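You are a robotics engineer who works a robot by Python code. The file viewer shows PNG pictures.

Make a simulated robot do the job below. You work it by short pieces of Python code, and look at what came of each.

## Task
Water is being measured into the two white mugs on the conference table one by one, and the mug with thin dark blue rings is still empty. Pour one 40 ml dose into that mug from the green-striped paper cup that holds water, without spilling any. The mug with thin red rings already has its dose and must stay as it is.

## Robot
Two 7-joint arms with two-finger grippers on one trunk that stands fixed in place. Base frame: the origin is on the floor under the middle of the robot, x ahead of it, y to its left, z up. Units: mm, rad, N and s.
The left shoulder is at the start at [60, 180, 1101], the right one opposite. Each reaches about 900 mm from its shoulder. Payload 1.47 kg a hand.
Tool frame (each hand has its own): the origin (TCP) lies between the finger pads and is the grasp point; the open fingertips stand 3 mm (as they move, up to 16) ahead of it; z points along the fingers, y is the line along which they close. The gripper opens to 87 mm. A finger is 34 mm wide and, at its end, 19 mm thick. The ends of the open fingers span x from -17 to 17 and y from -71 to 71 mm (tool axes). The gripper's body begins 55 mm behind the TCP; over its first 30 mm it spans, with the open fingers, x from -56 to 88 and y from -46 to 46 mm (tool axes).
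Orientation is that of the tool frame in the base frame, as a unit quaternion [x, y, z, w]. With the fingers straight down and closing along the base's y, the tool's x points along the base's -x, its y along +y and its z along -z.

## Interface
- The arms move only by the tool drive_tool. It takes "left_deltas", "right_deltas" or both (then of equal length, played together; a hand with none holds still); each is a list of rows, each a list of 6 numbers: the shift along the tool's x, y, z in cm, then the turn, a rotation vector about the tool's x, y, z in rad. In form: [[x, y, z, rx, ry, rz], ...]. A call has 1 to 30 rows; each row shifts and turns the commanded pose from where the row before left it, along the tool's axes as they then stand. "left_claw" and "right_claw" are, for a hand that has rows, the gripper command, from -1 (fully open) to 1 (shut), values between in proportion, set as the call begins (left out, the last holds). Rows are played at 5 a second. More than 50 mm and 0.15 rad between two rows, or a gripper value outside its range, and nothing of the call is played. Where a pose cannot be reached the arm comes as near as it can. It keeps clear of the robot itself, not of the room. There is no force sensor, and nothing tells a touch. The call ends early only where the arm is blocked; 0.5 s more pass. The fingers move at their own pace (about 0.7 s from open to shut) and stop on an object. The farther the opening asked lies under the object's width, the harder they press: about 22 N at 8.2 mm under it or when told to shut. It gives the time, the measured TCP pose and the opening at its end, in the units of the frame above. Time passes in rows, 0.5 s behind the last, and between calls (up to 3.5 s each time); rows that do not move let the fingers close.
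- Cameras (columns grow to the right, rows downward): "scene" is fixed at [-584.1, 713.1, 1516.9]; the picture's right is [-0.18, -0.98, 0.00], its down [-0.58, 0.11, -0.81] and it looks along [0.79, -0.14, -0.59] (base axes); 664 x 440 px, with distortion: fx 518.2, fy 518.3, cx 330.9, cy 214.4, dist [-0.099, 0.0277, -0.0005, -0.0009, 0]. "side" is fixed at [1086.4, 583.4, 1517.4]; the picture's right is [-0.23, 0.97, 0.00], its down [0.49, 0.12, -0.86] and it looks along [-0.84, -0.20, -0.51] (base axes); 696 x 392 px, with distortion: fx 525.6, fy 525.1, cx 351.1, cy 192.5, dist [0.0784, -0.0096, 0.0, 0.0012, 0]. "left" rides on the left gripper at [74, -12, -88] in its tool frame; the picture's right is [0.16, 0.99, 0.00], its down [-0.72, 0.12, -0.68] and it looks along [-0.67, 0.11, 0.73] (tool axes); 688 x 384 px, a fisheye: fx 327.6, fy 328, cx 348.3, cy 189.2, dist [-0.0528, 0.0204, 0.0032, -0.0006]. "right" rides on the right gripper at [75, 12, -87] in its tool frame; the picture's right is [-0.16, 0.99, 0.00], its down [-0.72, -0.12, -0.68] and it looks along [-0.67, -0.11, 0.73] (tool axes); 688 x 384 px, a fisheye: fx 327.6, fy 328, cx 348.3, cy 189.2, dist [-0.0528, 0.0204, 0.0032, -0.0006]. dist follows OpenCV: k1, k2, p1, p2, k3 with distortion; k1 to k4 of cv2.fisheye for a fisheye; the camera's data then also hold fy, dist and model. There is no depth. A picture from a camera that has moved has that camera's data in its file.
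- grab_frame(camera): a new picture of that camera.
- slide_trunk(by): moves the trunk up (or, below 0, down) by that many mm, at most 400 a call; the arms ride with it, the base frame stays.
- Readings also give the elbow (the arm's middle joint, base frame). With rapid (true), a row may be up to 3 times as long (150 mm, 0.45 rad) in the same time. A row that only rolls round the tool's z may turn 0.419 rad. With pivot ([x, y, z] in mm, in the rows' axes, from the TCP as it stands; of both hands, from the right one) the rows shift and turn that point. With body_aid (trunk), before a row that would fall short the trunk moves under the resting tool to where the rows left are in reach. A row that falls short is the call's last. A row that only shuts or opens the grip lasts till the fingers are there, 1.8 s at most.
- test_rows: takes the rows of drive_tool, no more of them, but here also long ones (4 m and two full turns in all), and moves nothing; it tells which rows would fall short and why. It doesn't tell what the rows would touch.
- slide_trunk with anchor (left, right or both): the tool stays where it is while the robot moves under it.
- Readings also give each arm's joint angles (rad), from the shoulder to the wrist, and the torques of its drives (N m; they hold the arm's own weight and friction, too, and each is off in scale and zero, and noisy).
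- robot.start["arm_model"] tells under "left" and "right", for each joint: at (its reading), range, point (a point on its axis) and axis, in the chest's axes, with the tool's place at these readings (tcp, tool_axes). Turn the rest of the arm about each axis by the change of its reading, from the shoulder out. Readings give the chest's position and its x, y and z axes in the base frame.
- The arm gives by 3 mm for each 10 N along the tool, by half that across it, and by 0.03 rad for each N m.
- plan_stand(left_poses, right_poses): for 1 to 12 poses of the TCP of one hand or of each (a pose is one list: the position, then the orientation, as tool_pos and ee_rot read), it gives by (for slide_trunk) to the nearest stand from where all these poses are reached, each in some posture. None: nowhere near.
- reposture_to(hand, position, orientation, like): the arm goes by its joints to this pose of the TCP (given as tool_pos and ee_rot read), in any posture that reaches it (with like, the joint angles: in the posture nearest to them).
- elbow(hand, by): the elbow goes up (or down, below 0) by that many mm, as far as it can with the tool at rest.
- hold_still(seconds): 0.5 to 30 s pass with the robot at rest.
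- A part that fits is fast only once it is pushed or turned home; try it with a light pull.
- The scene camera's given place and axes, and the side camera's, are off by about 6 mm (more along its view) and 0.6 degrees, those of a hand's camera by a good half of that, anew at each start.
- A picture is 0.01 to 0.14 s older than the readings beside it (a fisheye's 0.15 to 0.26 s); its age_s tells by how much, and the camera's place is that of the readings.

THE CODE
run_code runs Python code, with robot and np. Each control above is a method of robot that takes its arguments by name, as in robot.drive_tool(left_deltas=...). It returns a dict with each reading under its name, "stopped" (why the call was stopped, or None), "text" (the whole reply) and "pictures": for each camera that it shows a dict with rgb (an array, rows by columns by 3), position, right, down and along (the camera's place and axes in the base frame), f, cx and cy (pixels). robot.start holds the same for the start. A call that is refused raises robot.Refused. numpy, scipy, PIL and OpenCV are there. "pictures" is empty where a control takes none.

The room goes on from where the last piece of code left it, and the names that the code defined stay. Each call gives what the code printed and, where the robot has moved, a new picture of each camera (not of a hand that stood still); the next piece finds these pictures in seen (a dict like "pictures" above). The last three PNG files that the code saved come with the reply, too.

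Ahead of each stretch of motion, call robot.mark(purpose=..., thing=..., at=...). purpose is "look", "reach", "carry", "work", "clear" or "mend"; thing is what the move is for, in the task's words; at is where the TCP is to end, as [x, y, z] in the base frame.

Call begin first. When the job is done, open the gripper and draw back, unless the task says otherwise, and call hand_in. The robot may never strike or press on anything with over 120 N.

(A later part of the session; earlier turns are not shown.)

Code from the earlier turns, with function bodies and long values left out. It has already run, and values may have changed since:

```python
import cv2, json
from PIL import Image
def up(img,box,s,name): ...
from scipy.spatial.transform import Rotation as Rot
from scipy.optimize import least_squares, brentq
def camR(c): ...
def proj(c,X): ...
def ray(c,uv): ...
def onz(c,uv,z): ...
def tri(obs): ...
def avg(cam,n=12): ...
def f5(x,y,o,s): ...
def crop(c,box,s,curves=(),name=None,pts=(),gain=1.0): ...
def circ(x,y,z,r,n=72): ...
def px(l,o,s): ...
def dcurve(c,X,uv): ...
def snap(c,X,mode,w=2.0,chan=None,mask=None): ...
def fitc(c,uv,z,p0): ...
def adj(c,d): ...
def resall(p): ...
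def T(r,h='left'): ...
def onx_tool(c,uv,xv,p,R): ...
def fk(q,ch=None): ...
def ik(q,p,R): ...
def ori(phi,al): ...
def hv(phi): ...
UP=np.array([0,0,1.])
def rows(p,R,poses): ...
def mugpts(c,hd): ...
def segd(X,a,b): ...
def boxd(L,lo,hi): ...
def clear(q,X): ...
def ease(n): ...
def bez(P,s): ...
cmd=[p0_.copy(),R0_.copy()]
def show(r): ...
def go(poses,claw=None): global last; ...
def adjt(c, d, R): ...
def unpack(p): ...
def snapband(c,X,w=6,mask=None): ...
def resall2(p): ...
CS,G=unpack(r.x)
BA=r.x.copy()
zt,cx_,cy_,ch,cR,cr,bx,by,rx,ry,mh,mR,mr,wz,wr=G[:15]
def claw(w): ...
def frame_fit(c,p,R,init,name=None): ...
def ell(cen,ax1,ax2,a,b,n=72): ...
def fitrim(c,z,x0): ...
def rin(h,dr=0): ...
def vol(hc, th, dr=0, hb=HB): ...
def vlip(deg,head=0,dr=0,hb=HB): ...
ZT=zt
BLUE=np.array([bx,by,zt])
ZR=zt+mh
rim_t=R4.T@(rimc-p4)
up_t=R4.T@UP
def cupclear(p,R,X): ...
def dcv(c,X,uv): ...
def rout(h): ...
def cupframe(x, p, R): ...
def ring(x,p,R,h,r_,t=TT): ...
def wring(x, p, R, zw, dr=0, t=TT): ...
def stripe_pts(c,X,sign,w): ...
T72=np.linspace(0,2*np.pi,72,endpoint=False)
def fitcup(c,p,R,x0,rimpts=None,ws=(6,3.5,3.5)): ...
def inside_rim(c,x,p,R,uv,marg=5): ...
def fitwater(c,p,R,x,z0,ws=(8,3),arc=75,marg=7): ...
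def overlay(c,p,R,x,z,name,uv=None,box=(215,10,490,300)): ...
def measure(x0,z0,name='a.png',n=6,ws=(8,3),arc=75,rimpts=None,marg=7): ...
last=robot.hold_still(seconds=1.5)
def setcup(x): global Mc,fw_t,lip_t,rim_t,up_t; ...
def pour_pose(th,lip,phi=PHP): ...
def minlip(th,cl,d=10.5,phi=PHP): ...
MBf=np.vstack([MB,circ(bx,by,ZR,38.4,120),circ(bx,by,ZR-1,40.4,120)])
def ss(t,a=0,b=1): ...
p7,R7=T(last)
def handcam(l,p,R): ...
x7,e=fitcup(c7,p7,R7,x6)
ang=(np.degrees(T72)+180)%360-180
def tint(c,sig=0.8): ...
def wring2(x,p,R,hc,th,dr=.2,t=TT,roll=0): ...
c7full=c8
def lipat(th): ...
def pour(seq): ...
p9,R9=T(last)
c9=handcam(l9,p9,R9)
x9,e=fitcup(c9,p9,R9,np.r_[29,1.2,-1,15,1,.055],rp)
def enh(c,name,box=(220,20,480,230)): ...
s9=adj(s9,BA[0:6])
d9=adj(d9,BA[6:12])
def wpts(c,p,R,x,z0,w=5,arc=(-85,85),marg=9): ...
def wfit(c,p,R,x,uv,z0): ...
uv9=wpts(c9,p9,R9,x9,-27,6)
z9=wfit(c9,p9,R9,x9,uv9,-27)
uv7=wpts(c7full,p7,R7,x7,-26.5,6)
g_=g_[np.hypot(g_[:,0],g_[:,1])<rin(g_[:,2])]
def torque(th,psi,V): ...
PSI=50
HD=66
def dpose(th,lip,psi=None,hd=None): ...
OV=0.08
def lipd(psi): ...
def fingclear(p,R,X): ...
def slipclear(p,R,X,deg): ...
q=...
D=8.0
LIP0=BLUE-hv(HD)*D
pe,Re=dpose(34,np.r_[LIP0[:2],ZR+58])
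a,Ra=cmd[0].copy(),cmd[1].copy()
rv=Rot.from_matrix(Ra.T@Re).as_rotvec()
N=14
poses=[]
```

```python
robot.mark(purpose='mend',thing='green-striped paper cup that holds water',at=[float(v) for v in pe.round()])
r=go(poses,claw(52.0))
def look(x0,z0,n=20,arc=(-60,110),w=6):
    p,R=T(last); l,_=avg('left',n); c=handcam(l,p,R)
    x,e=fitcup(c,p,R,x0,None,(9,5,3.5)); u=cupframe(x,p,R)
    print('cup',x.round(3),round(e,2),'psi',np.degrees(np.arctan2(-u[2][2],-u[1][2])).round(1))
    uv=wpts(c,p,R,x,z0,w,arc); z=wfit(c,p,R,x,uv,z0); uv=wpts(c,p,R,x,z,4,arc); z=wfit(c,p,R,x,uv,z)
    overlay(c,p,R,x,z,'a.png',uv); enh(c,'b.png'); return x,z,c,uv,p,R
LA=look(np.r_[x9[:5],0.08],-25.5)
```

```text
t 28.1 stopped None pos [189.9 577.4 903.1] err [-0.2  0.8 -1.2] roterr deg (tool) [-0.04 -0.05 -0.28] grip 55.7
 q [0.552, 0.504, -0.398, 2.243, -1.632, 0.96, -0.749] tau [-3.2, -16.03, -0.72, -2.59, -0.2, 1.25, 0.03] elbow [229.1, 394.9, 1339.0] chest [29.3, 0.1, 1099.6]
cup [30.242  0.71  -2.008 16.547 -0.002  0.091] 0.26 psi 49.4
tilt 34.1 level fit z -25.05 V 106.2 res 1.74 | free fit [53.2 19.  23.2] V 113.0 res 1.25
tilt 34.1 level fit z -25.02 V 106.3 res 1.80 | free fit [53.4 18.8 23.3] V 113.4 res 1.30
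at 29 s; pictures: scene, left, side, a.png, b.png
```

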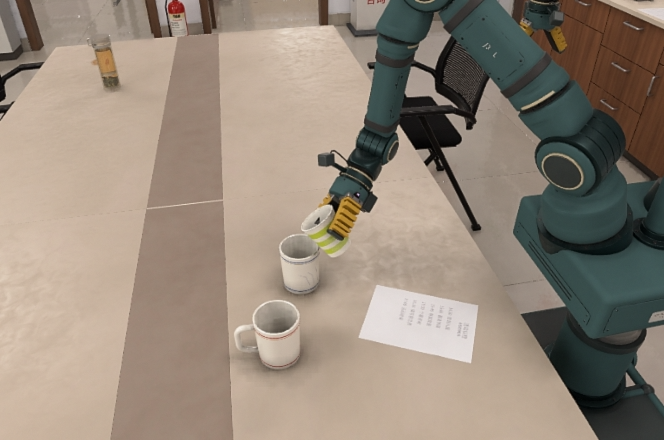

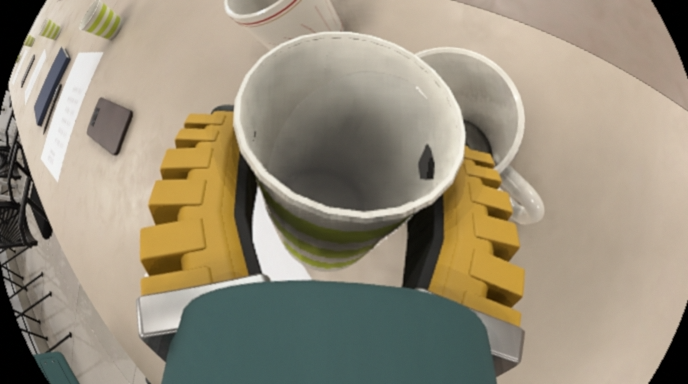

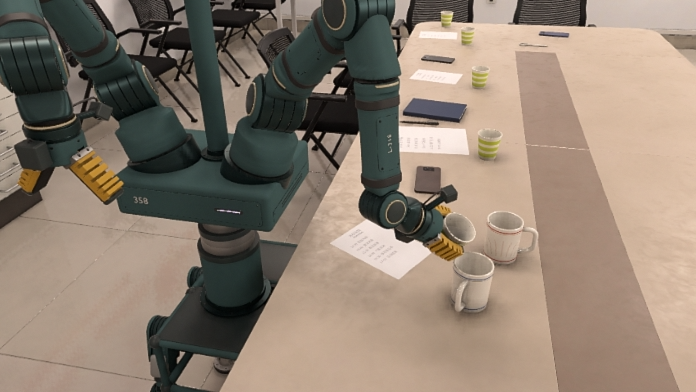

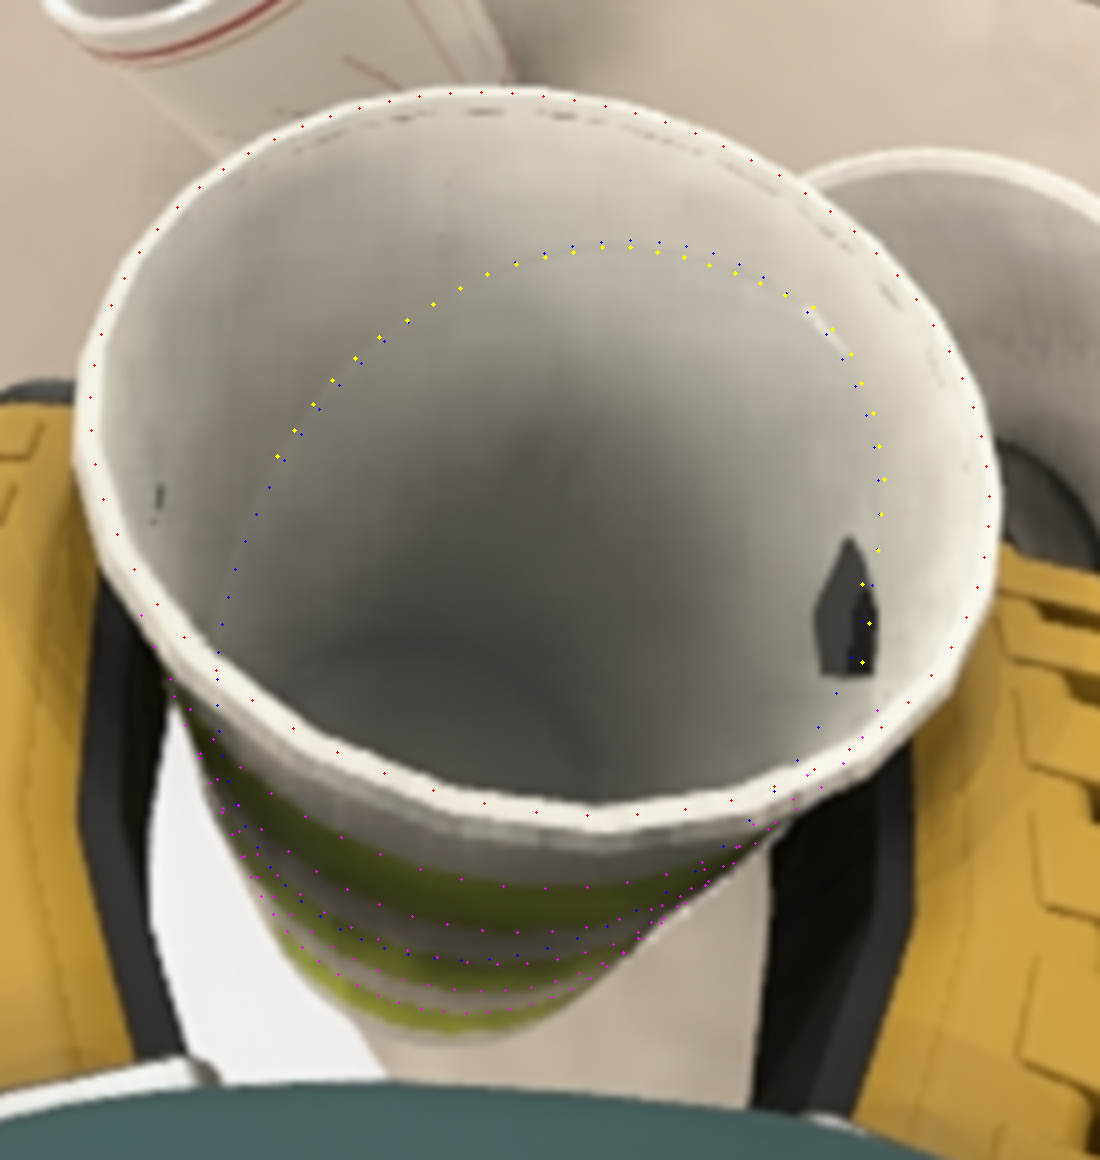

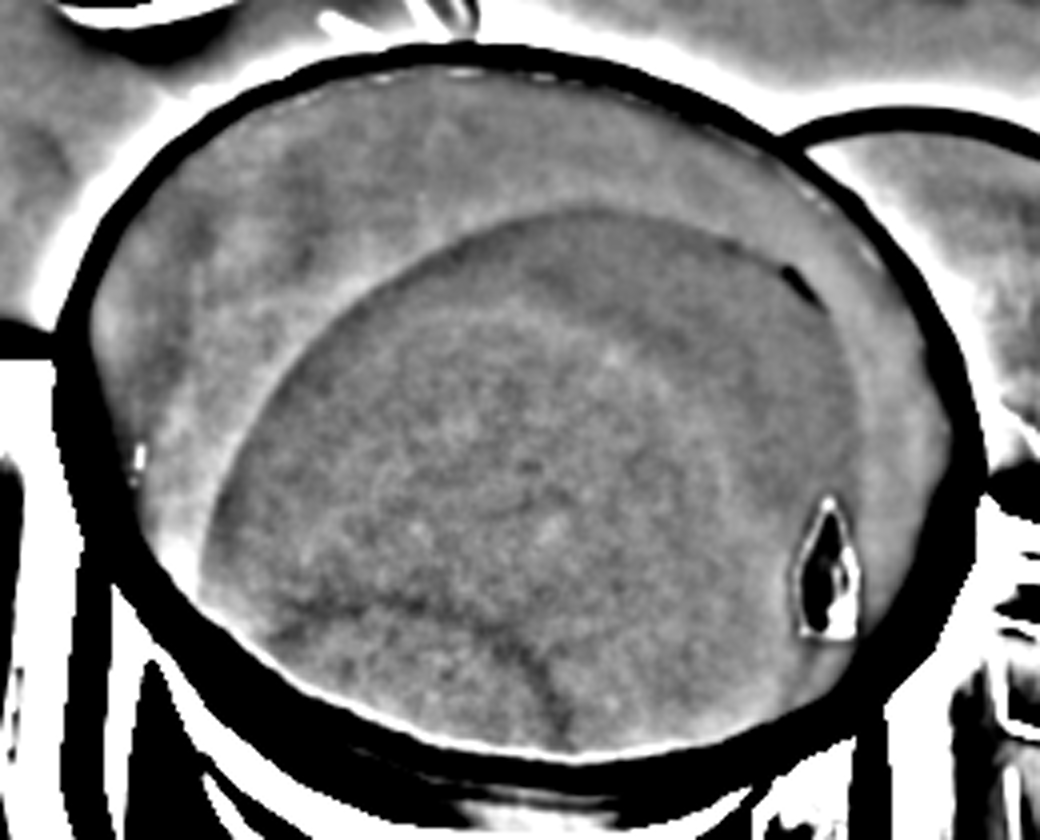

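```python
xA,zA,cA,uvA,pA,RA=LA; setcup(xA); OV=0.09
X=circ(bx,by,ZR,mR,72); uv=proj(cA,X); m=(uv[:,0]>425)&~inside_rim(cA,xA,pA,RA,uv,-8)&(uv[:,1]<140)
mp=snapband(cA,X,8,m); f=least_squares(lambda q:dcv(cA,circ(q[0],q[1],ZR,mR,480),mp),[bx,by],loss='soft_l1'); print('mug seen from hand',f.x.round(1),(bx,by),len(mp),np.std(f.fun).round(2))
assert np.hypot(*(f.x-[bx,by]))<6
BLUE[:2]=f.x; MB=mugpts(BLUE,-19.5); MBf=np.vstack([MB,circ(*f.x,ZR,38.4,120),circ(*f.x,ZR-1,40.4,120)])
LIP0=BLUE-hv(HD)*8.0
ths=[30,34,36,42,48,54,58,62]; hs=[62,55,52,45,40,36,34,32]
def lipat(th): return np.r_[LIP0[:2],ZR+np.interp(th,ths,hs)]
def pour(seq):
    off=(cmd[0]+cmd[1]@lipd(PSI))-lipat(np.degrees(np.arccos((cmd[1]@up_t)[2])))
    return [dpose(th,lipat(th)+off*(1-ss(i+1,0,4))) for i,th in enumerate(seq)]
seq=list(34.2+(53-34.2)*ease(12))+[53]*4
poses=pour(seq); print([round(cupclear(p,R,MBf)) for p,R in poses],[round(fingclear(p,R,MBf)) for p,R in poses])
robot.mark(purpose='work',thing='pour 40 ml of water into the mug with thin dark blue rings',at=[float(v) for v in poses[-1][0].round()])
back=[dpose(th,lipat(th)) for th in 53+(34-53)*ease(7)]
rp1=go(poses)
F1={k:robot.grab_frame(camera=k) for k in ('left','side','scene')}
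rb1=go(back)
print({k:(v.get('time'),v['pictures'][k]['age_s']) for k,v in F1.items()})
crop(F1['left']['pictures']['left'],(200,0,600,260),3,name='a.png')
crop(F1['side']['pictures']['side'],(405,185,525,325),7,name='b.png')
crop(F1['scene']['pictures']['scene'],(265,175,375,305),7,name='c.png')
```

```text
mug seen from hand [206.  633.2] (np.float64(206.63483345741213), np.float64(632.0575070892028)) 26 0.19
[12, 11, 11, 11, 11, 11, 12, 12, 13, 13, 14, 14, 14, 14, 14, 14] [13, 12, 10, 9, 9, 9, 9, 9, 9, 9, 9, 9, 9, 9, 9, 9]
t 31.9 stopped None pos [191.2 579.5 898.6] err [ 0.4 -0.2 -0.8] roterr deg (tool) [-0.11  0.08 -0.14] grip 55.7
 q [0.62, 0.499, -0.351, 2.117, -1.319, 0.932, -1.295] tau [-3.74, -17.63, -0.83, -2.79, -0.37, 1.15, 0.07] elbow [217.9, 403.1, 1341.6] chest [29.3, 0.1, 1099.6]
t 34.0 stopped None pos [190.5 577.6 901.1] err [ 0.4 -0.4 -0.6] roterr deg (tool) [ 0.11  0.03 -0.14] grip 55.7
 q [0.571, 0.513, -0.38, 2.239, -1.646, 0.969, -0.738] tau [-3.65, -16.83, -1.01, -2.37, -0.12, 1.28, 0.02] elbow [227.5, 402.1, 1340.7] chest [30.0, 0.1, 1101.4]
{'left': (None, 0.19), 'side': (None, 0.044), 'scene': (None, 0.094)}
at 34 s; pictures: scene, side, a.png, b.png, c.png
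```

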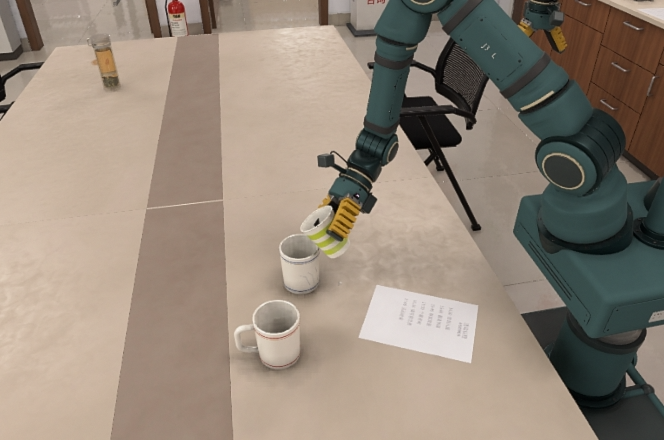

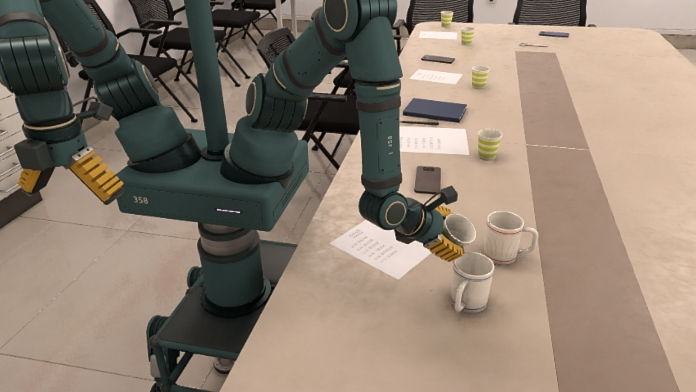

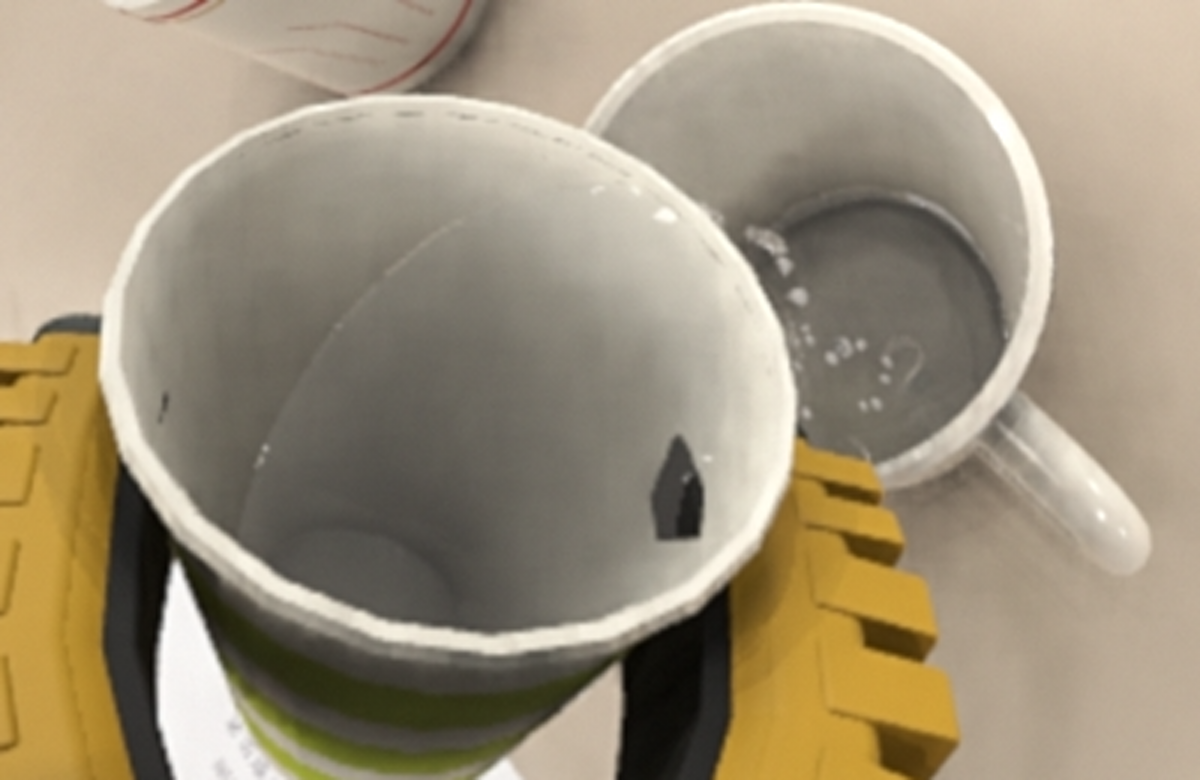

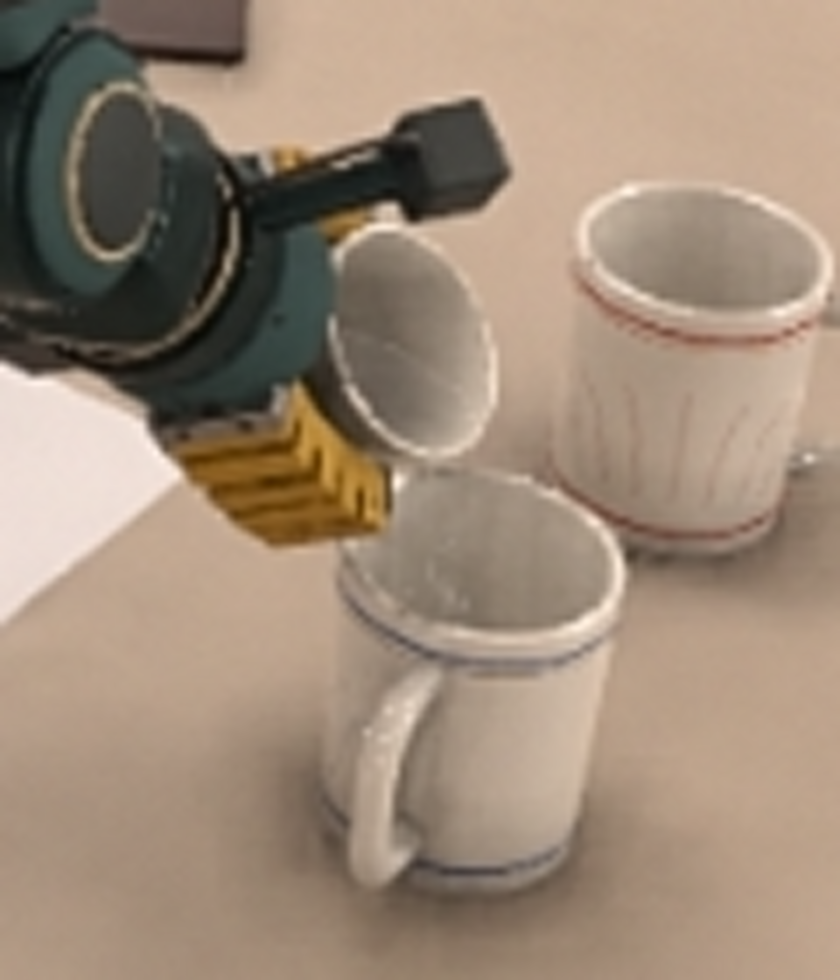

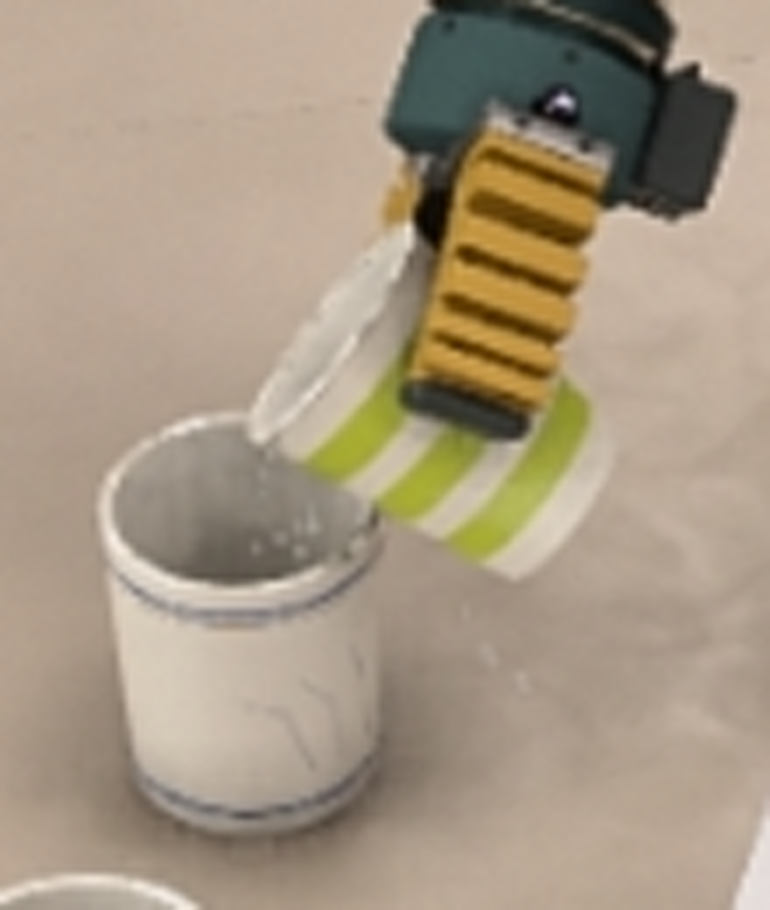

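```python
sB,_=avg('scene',10); dB,_=avg('side',10); sB=adj(sB,BA[0:6]); dB=adj(dB,BA[6:12])
LB=look(xA,-33,w=14)
crop(sB,(265,195,385,325),8,name='c.png')
```

```text
cup [30.27   0.689 -2.042 16.575  0.033  0.091] 0.26 psi 50.1
tilt 33.9 level fit z -33.44 V 78.7 res 2.61 | free fit [43.5 17.3 24. ] V 85.7 res 1.81
tilt 33.9 level fit z -33.49 V 78.6 res 1.36 | free fit [42.9 18.4 24. ] V 84.3 res 0.71
at 35 s; pictures: a.png, b.png, c.png
```

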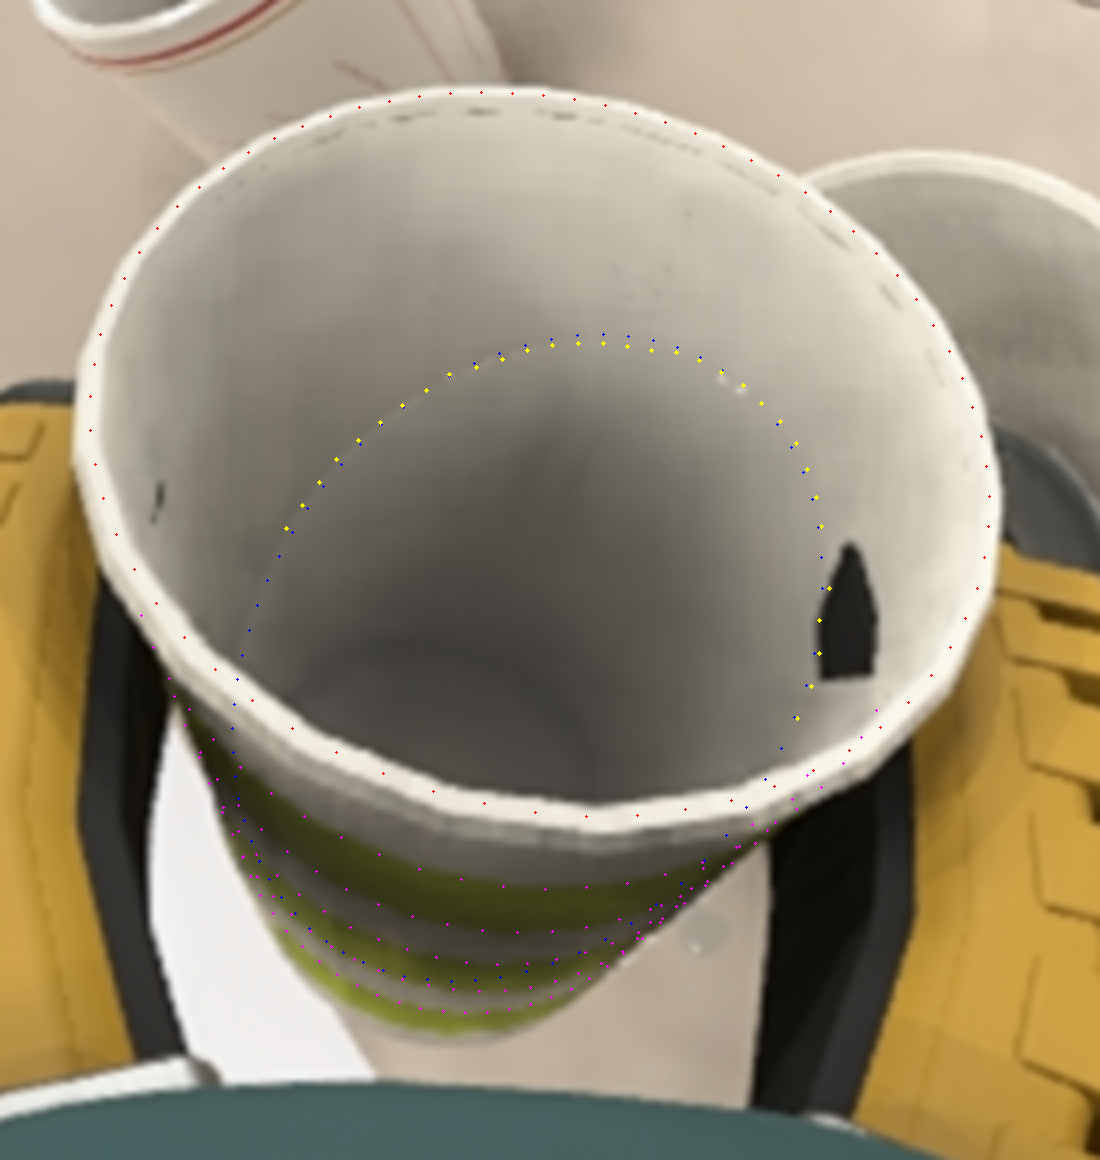

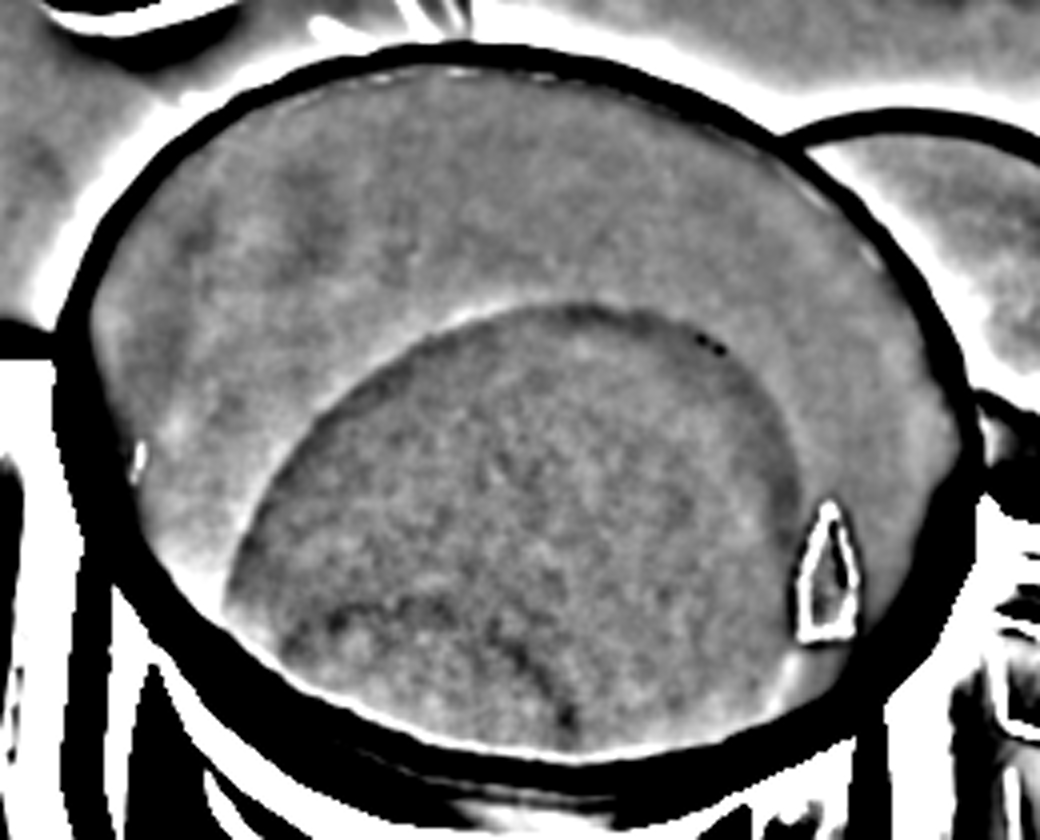

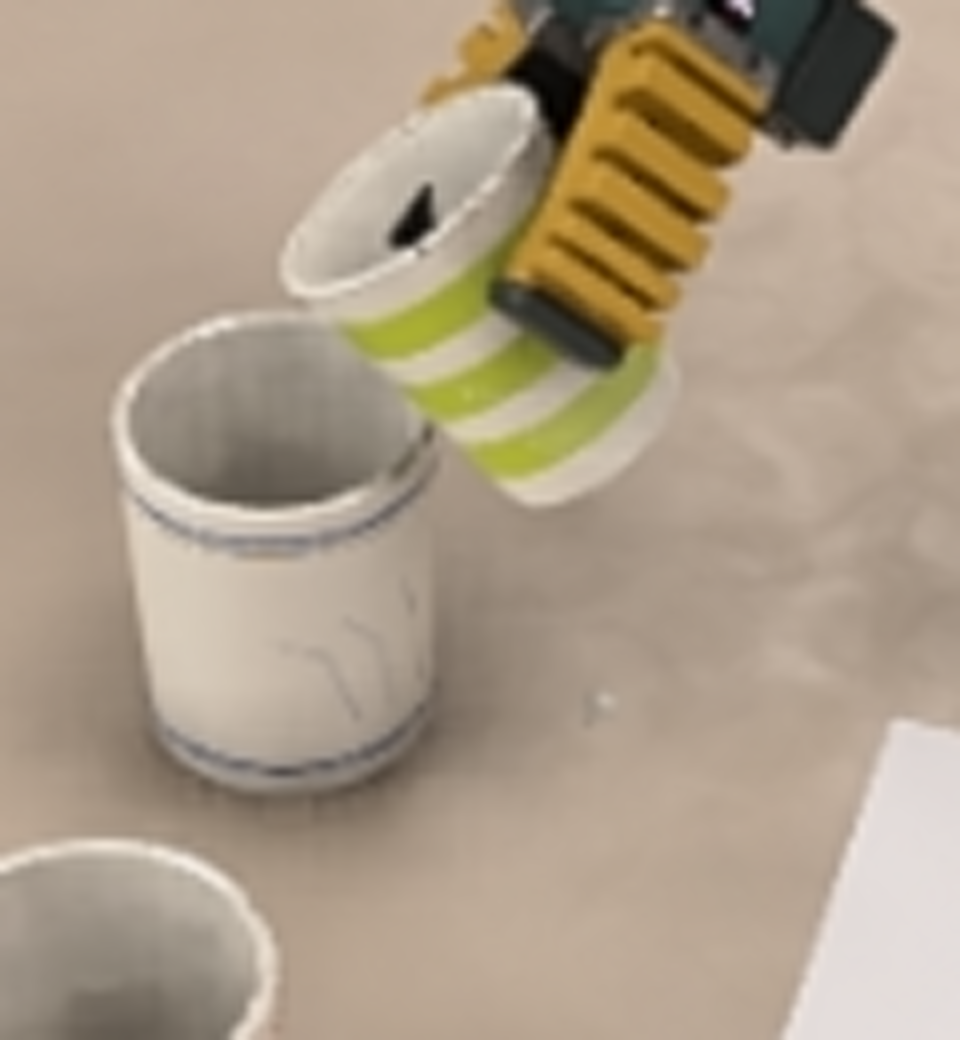

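```python
xB,zB,cB,uvB,pB,RB=LB
pP,RP=T(rp1); cP=handcam(F1['left']['pictures']['left'],pP,RP)
xP,e=fitcup(cP,pP,RP,xB,None,(4,3.5)); u=cupframe(xP,pP,RP); print(xP.round(2),e,'tilt',np.degrees(np.arccos(u[3][2])))
uvP=px([(460,220),(420,243),(385,275),(340,322),(300,378),(268,440),(250,500)],(200,0),3)
for nm,uv in (('left arc',uvP),):
    a=least_squares(lambda q:dcv(cP,wring(xP,pP,RP,q[0],.2)[0],uv),[-25]); th=np.arccos(u[3][2])
    print(a.x,a.fun.round(1),'V',vol(ch+a.x[0]/u[3][2],th),'lip z',-rin(ch)*np.sin(th),'Vlip',vlip(np.degrees(th)))
# same left arc in the calm pictures, for its bias
for nm,(x,z,c,uv,p,R) in (('A',LA),('B',LB)):
    uu=cupframe(x,p,R)[3]; th=np.arccos(uu[2]); k=uv[uv[:,0]<335]
    a=least_squares(lambda q:dcv(c,wring(x,p,R,q[0],.2)[0],k),[z]); print(nm,a.x,vol(ch+a.x[0]/uu[2],th))
print('drop',onz(sB,f5(598,708,(265,195),8),ZT)-BLUE,onz(cB,f5(703,932,(215,10),4),ZT)-BLUE,'hd',hv(HD))
def diffim(a,b,box,s):
    x0,y0,x1,y1=box; A=np.array(a['rgb'],np.float32)[y0:y1,x0:x1]; B=np.array(b['rgb'],np.float32)[y0:y1,x0:x1]
    d=A-B; d-=np.median(d.reshape(-1,3),0); return cv2.resize(np.clip(128+d*7,0,255).astype(np.uint8),None,fx=s,fy=s,interpolation=cv2.INTER_CUBIC)
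Image.fromarray(diffim(sB,s9,(225,195,425,385),5)).save('a.png')
Image.fromarray(diffim(dB,d9,(370,200,560,345),6)).save('b.png')
sP=adj(F1['scene']['pictures']['scene'],BA[0:6]); lipP=pP+RP@lipd(PSI); print('lip',lipP-np.r_[BLUE[:2],ZR])
ln=lambda d:np.array([np.r_[(BLUE+hv(HD)*d)[:2],z] for z in np.arange(ZR-50,ZR+36,5)])
cv=[(ln(-8),(255,0,0)),(ln(-20),(0,160,0)),(ln(-30),(0,0,255))]
dP=adj(F1['side']['pictures']['side'],BA[6:12])
Image.fromarray(np.hstack([crop(sP,(275,220,345,290),10,cv),crop(dP,(440,230,510,300),10,cv)])).save('c.png')
```

```text
[30.13  0.69 -1.89 16.54 -0.    0.09] 0.2860736957129707 tilt 52.829489128395686
[-25.95713232] [-2.3 -0.4 -0.2  1.   1.8  1.9  0.7] V 78.5789382971424 lip z -27.28996376035955 Vlip 72.79448987534447
A [-24.34282595] 108.69715813708632
B [-33.1164499] 79.75537158550651
drop [[-18.19807994 -79.87979389   0.        ]] [[-15.30513431 -78.60678887   0.        ]] hd [0.40673664 0.91354546 0.        ]
lip [-2.8481615  -7.43134861 36.02631002]
at 35 s; pictures: a.png, b.png, c.png
```

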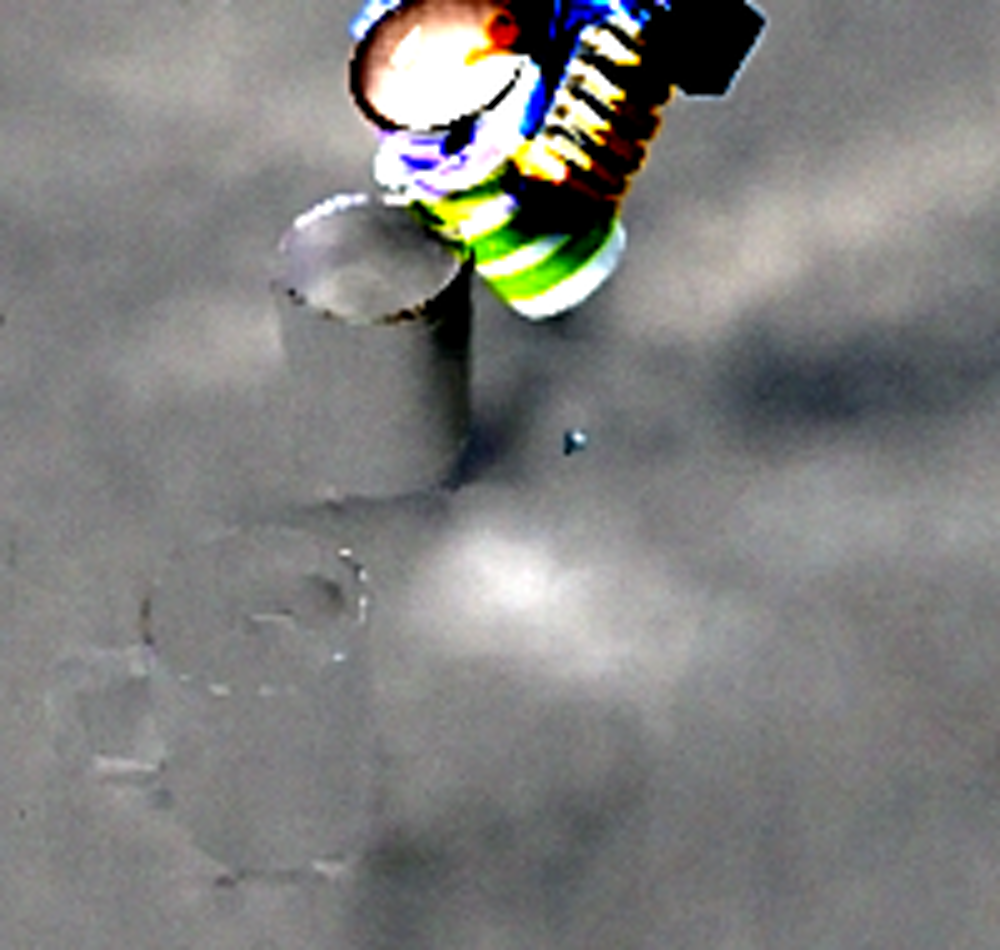

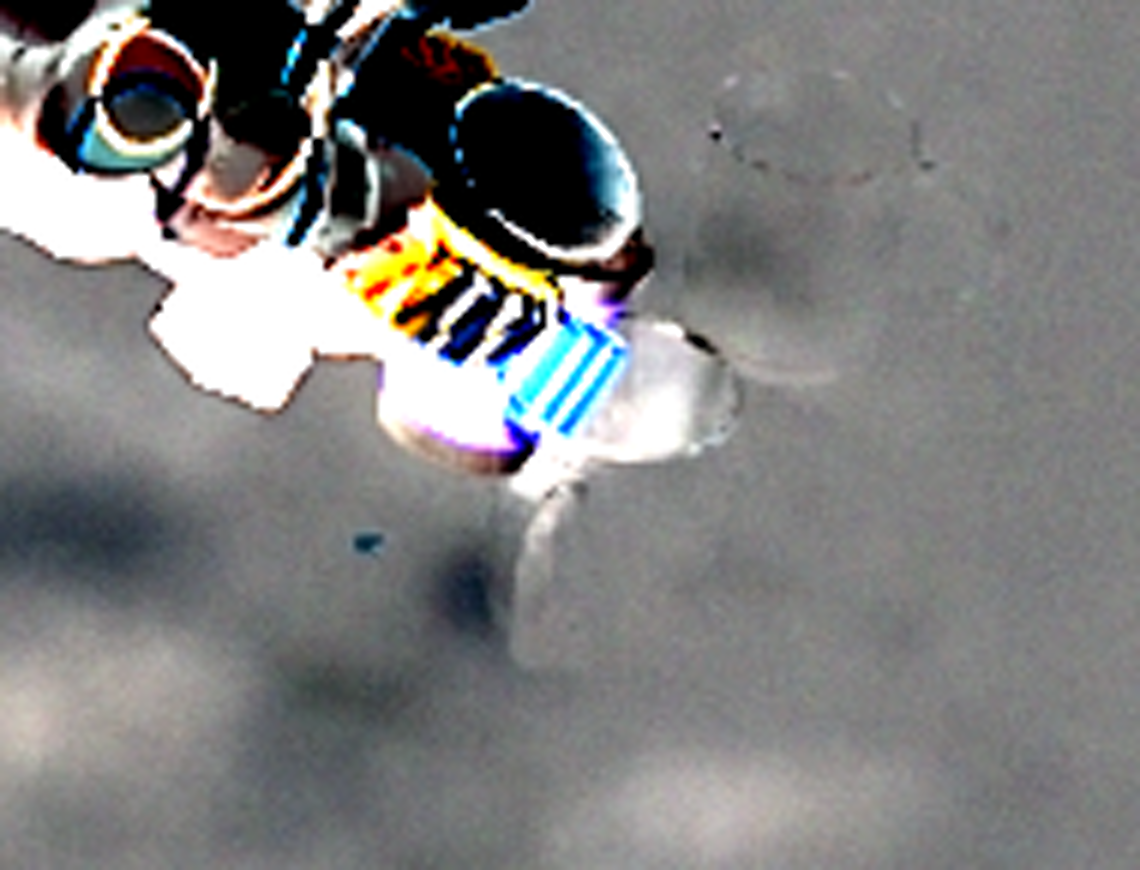

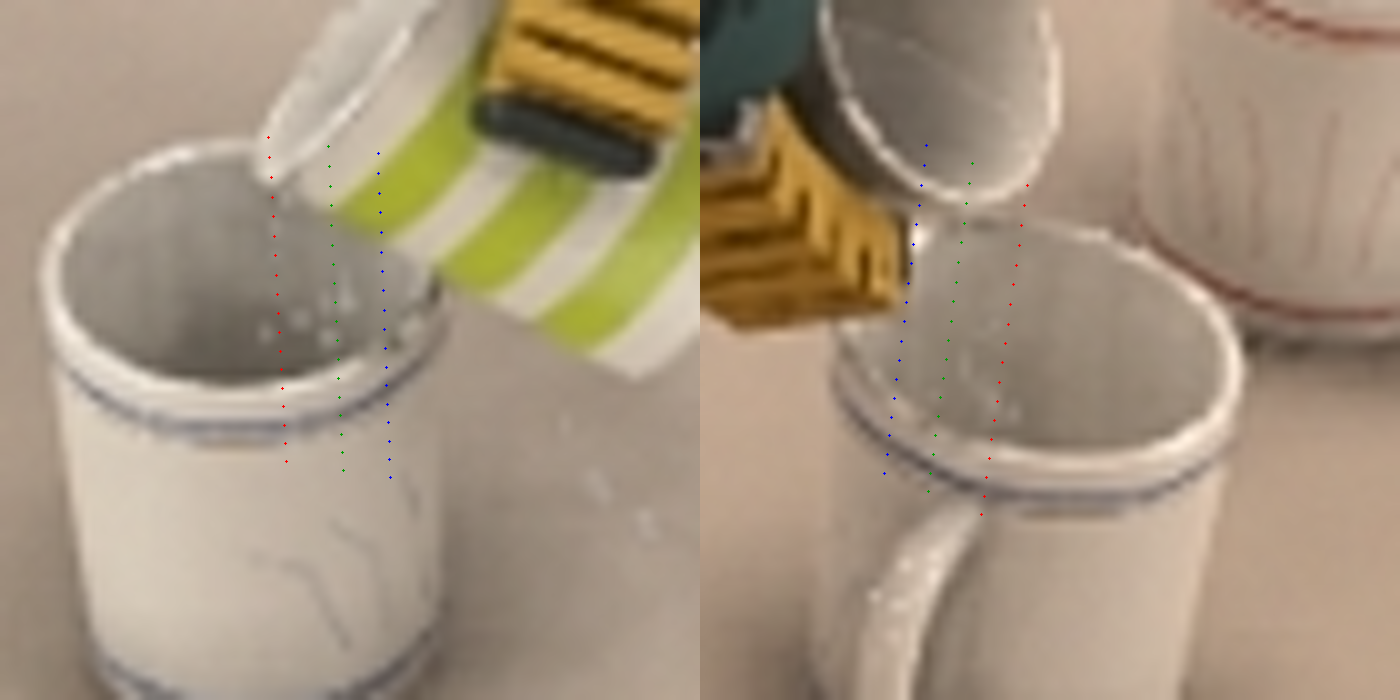

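```python
Image.fromarray(np.hstack([crop(cA,(440,95,510,165),9,gain=1.8),crop(cB,(440,95,510,165),9,gain=1.8)])).save('a.png')
Image.fromarray(np.hstack([crop(CS['lf'],(415,0,495,45),9,gain=1.6),crop(CS['lf'],(330,90,410,135),9,gain=1.6)])).save('b.png')
crop(cP,(440,45,550,165),8,name='c.png',gain=1.6)
```

```text
at 35 s; pictures: a.png, b.png, c.png
```

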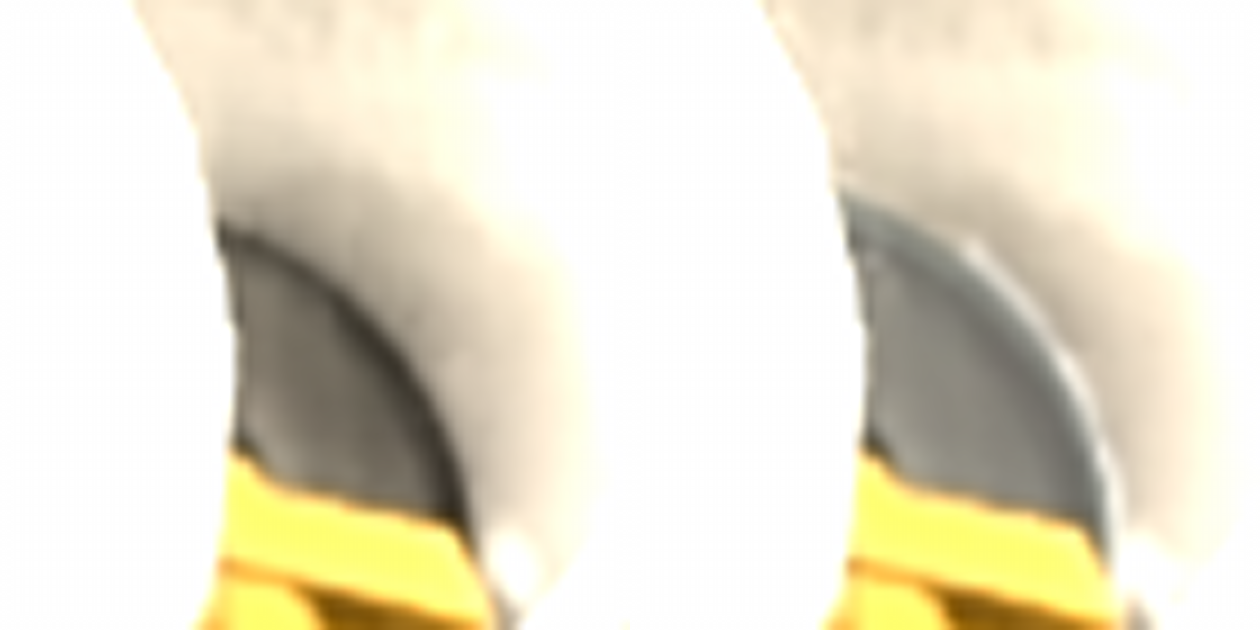

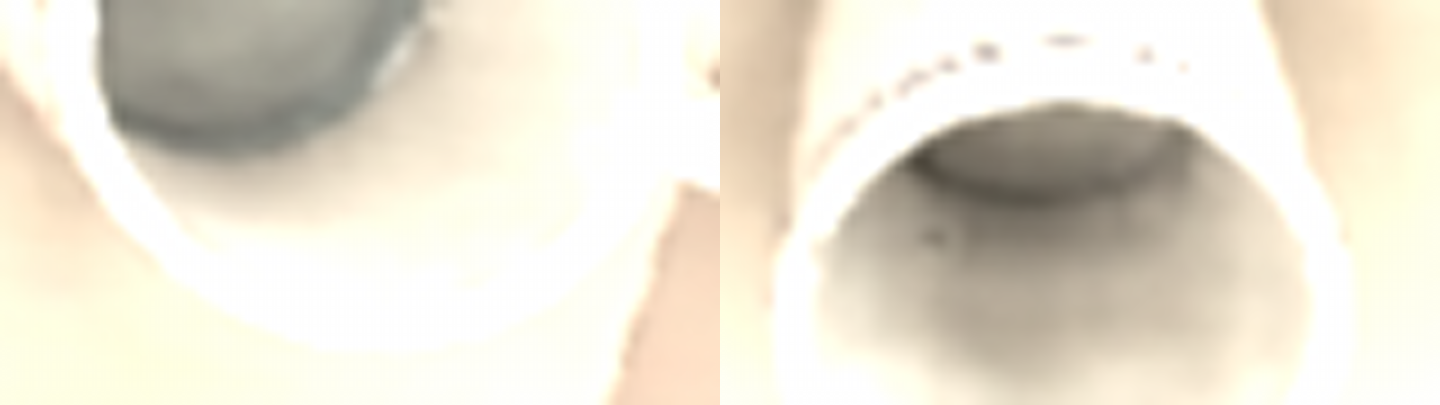

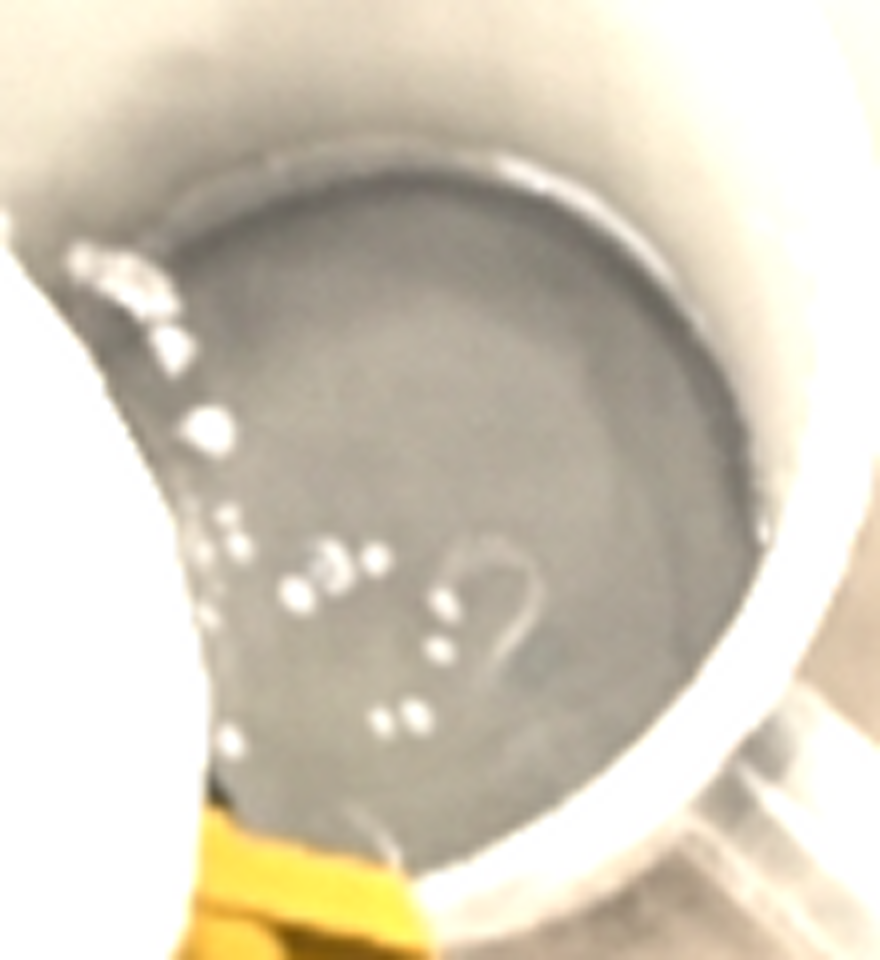

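```python
def mugcen(c,x,p,R):
    X=circ(*BLUE[:2],ZR,mR,72); uv=proj(c,X); m=(uv[:,0]>425)&~inside_rim(c,x,p,R,uv,-8)&(uv[:,1]<140)&(uv[:,1]>4)
    mp=snapband(c,X,8,m); return least_squares(lambda q:dcv(c,circ(q[0],q[1],ZR,mR,480),mp),BLUE[:2],loss='soft_l1').x
def lev(c,cen,uv,rs=(32,33,34)):
    out=[]
    for r_ in rs:
        a=least_squares(lambda q:dcv(c,circ(cen[0],cen[1],ZT+q[0],r_,480),uv),[10]); out.append((r_,float(a.x[0].round(1)),float(np.std(a.fun).round(2))))
    a=least_squares(lambda q:dcv(c,circ(cen[0],cen[1],ZT+q[0],q[1],480),uv),[10,33]); return out,a.x.round(1)
print('floor A',lev(cA,mugcen(cA,xA,pA,RA),px([(220,230),(300,264),(370,327),(420,392),(452,460),(467,525)],(440,95),9)))
print('water B',lev(cB,mugcen(cB,xB,pB,RB),px([(205,185),(270,212),(340,245),(410,315),(455,380),(485,470),(492,540)],(440,95),9)))
print('water P',lev(cP,mugcen(cP,xP,pP,RP),px([(170,215),(270,158),(390,135),(510,153),(620,215),(700,315),(750,420),(770,520)],(440,45),8)))
print('floor start',lev(CS['lf'],(bx,by),px([(910-720,165),(970-720,193),(1040-720,203),(1110-720,193),(1170-720,163)],(330,90),9)))
print('red water',lev(CS['lf'],(rx,ry),px([(120,133),(180,155),(250,157),(320,133),(380,90),(425,30)],(415,0),9)))
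# flow model: Q = k*(head-d0)^n
TH=np.arange(30,66.1,.5); VL=np.array([vlip(t) for t in TH]); AR=np.array([(vlip(t,3)-vlip(t))/3 for t in TH])
def sim(seq,th0,V,k,d0,n=2,lag=.27,trace=False):
    ts=np.arange(len(seq)+1)*.2; a=np.r_[th0,seq]; out=[]
    for t in np.arange(0,ts[-1]+1,.01):
        th=np.interp(t-lag,ts,a); d=(V-np.interp(th,TH,VL))/np.interp(th,TH,AR)
        Q=k*max(d-d0,0)**n; V-=Q*.01; out.append((t,th,V,Q,d))
    return np.array(out) if trace else V
seqA=list(34.2+(52.9-34.2)*ease(12))+[52.9]*4+[52.9]*3+list(52.9+(34-52.9)*ease(7))
MOD=[]
for n in (1.5,2):
  for d0 in (0,1,1.5,2,2.3):
    k=brentq(lambda k:110.8-sim(seqA,34.1,110.8,k,d0,n)-28.5,.01,400); MOD.append((k,d0,n))
    tr=sim(seqA,34.1,110.8,k,d0,n,trace=True); print(n,d0,round(k,2),'maxQ',tr[:,3].max().round(1),'at pic',tr[355].round(1))
```

```text
floor A ([(32, 10.7, 0.45), (33, 7.3, 0.19), (34, 3.9, 0.28)], array([ 6.4, 33.3]))
water B ([(32, 24.1, 1.01), (33, 21.0, 0.68), (34, 17.8, 0.46)], array([16.6, 34.4]))
water P ([(32, 24.4, 1.7), (33, 21.1, 1.17), (34, 17.7, 0.78)], array([15.8, 34.6]))
floor start ([(32, 5.9, 0.27), (33, 3.9, 0.24), (34, 1.9, 0.21)], array([ 0.3, 34.8]))
red water ([(32, 23.9, 0.43), (33, 20.6, 0.31), (34, 17.3, 0.36)], array([19.9, 33.2]))
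1.5 0 1.23 maxQ 16.7 at pic [ 3.6 52.9 86.   6.9  3.1]
1.5 1 2.12 maxQ 19.7 at pic [ 3.6 52.9 84.9  5.4  2.9]
1.5 1.5 3.22 maxQ 22.1 at pic [ 3.6 52.9 84.1  4.1  2.7]
1.5 2 6.94 maxQ 26.3 at pic [ 3.6 52.9 83.   2.   2.4]
Traceback (most recent call last):
  File "code45", line 27, in <module>
    k=brentq(lambda k:110.8-sim(seqA,34.1,110.8,k,d0,n)-28.5,.01,400); MOD.append((k,d0,n))
ValueError: f(a) and f(b) must have different signs
at 35 s; pictures: none, as the robot has not moved
```

```python
cenP=mugcen(cP,xP,pP,RP)
fl=px([(175,268),(290,208),(420,178),(560,215),(680,320),(742,460),(755,560)],(440,45),8)
wl=px([(170,215),(270,158),(390,135),(510,153),(620,215),(700,315),(750,420),(770,520)],(440,45),8)
def refr(c,uv,hw,hf):
    r_=ray(c,uv); X=onz(c,uv,ZT+hw); h=r_[:,:2]/1.333; v=np.sqrt(1-(h**2).sum(1))
    return X[:,:2]+h/v[:,None]*(hw-hf)
for hw in (14,15.8):
    a=least_squares(lambda q:np.linalg.norm(refr(cP,fl,hw,q[0])-cenP,axis=1)-q[1],[6,33]); print('hw',hw,'floor h,r',a.x.round(1),a.fun.round(2),'ml',round(np.pi*(a.x[1]+.3)**2*(hw-a.x[0])/1000,1))
MOD=[]
for n in (1.5,2):
  for d0 in (0,1,1.5,2):
    k=brentq(lambda k:110.8-sim(seqA,34.1,110.8,k,d0,n)-28.5,.01,400); MOD.append((k,d0,n))
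Vn=110.8-28.5
def seq2(pk,nu,nh,nb=5,e=34): return list(34+(pk-34)*ease(nu))+[pk]*nh+list(pk+(e-pk)*ease(nb))
for pk,nu,nh in ((56.5,9,7),(57,9,5),(57.5,8,4),(58,8,3),(58,8,2),(59,8,1),(60,8,1),(60,8,0)):
    s_=seq2(pk,nu,nh,7); print(pk,nu,nh,[float(round(Vn-sim(s_,34,Vn,*m),1)) for m in MOD],'maxQ',sim(s_,34,Vn,*MOD[2],trace=True)[:,3].max().round(1))
for D in (0,-4,-7):
  o=[]
  for th in (34,40,46,50,54,58):
    z=100
    while z>5:
        p,R=dpose(th,np.r_[(BLUE-hv(HD)*D)[:2],ZR+z-1])
        if cupclear(p,R,MBf)<8 or fingclear(p,R,MBf)<6: break
        z-=1
    o.append(z)
  print(D,o)
```

```text
hw 14 floor h,r [ 2.9 33.5] [-0.44 -0.85  0.6   0.91  0.46 -0.32 -0.36] ml 39.8
hw 15.8 floor h,r [ 2.2 33.5] [-0.44 -0.85  0.6   0.91  0.46 -0.32 -0.36] ml 48.7
56.5 9 7 [13.9, 13.2, 12.9, 12.8, 13.4, 12.9, 12.8, 12.8] maxQ 13.8
57 9 5 [13.8, 13.6, 13.6, 14.0, 13.5, 13.5, 13.7, 14.2] maxQ 15.8
57.5 8 4 [13.9, 14.1, 14.4, 15.3, 13.9, 14.4, 14.8, 15.7] maxQ 18.2
58 8 3 [13.9, 14.4, 15.1, 16.4, 14.2, 15.0, 15.8, 17.1] maxQ 20.4
58 8 2 [12.4, 13.0, 13.8, 15.5, 12.8, 13.8, 14.8, 16.6] maxQ 20.4
59 8 1 [12.8, 13.9, 15.1, 17.5, 13.7, 15.3, 16.7, 19.2] maxQ 25.3
60 8 1 [15.1, 16.6, 18.1, 20.8, 16.5, 18.4, 20.1, 22.6] maxQ 30.1
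60 8 0 [12.5, 13.9, 15.4, 18.5, 13.8, 15.8, 17.7, 20.8] maxQ 30.1
0 [62, 51, 43, 40, 36, 33]
-4 [66, 55, 46, 42, 38, 35]
-7 [69, 58, 48, 43, 39, 36]
at 35 s; pictures: none, as the robot has not moved
```

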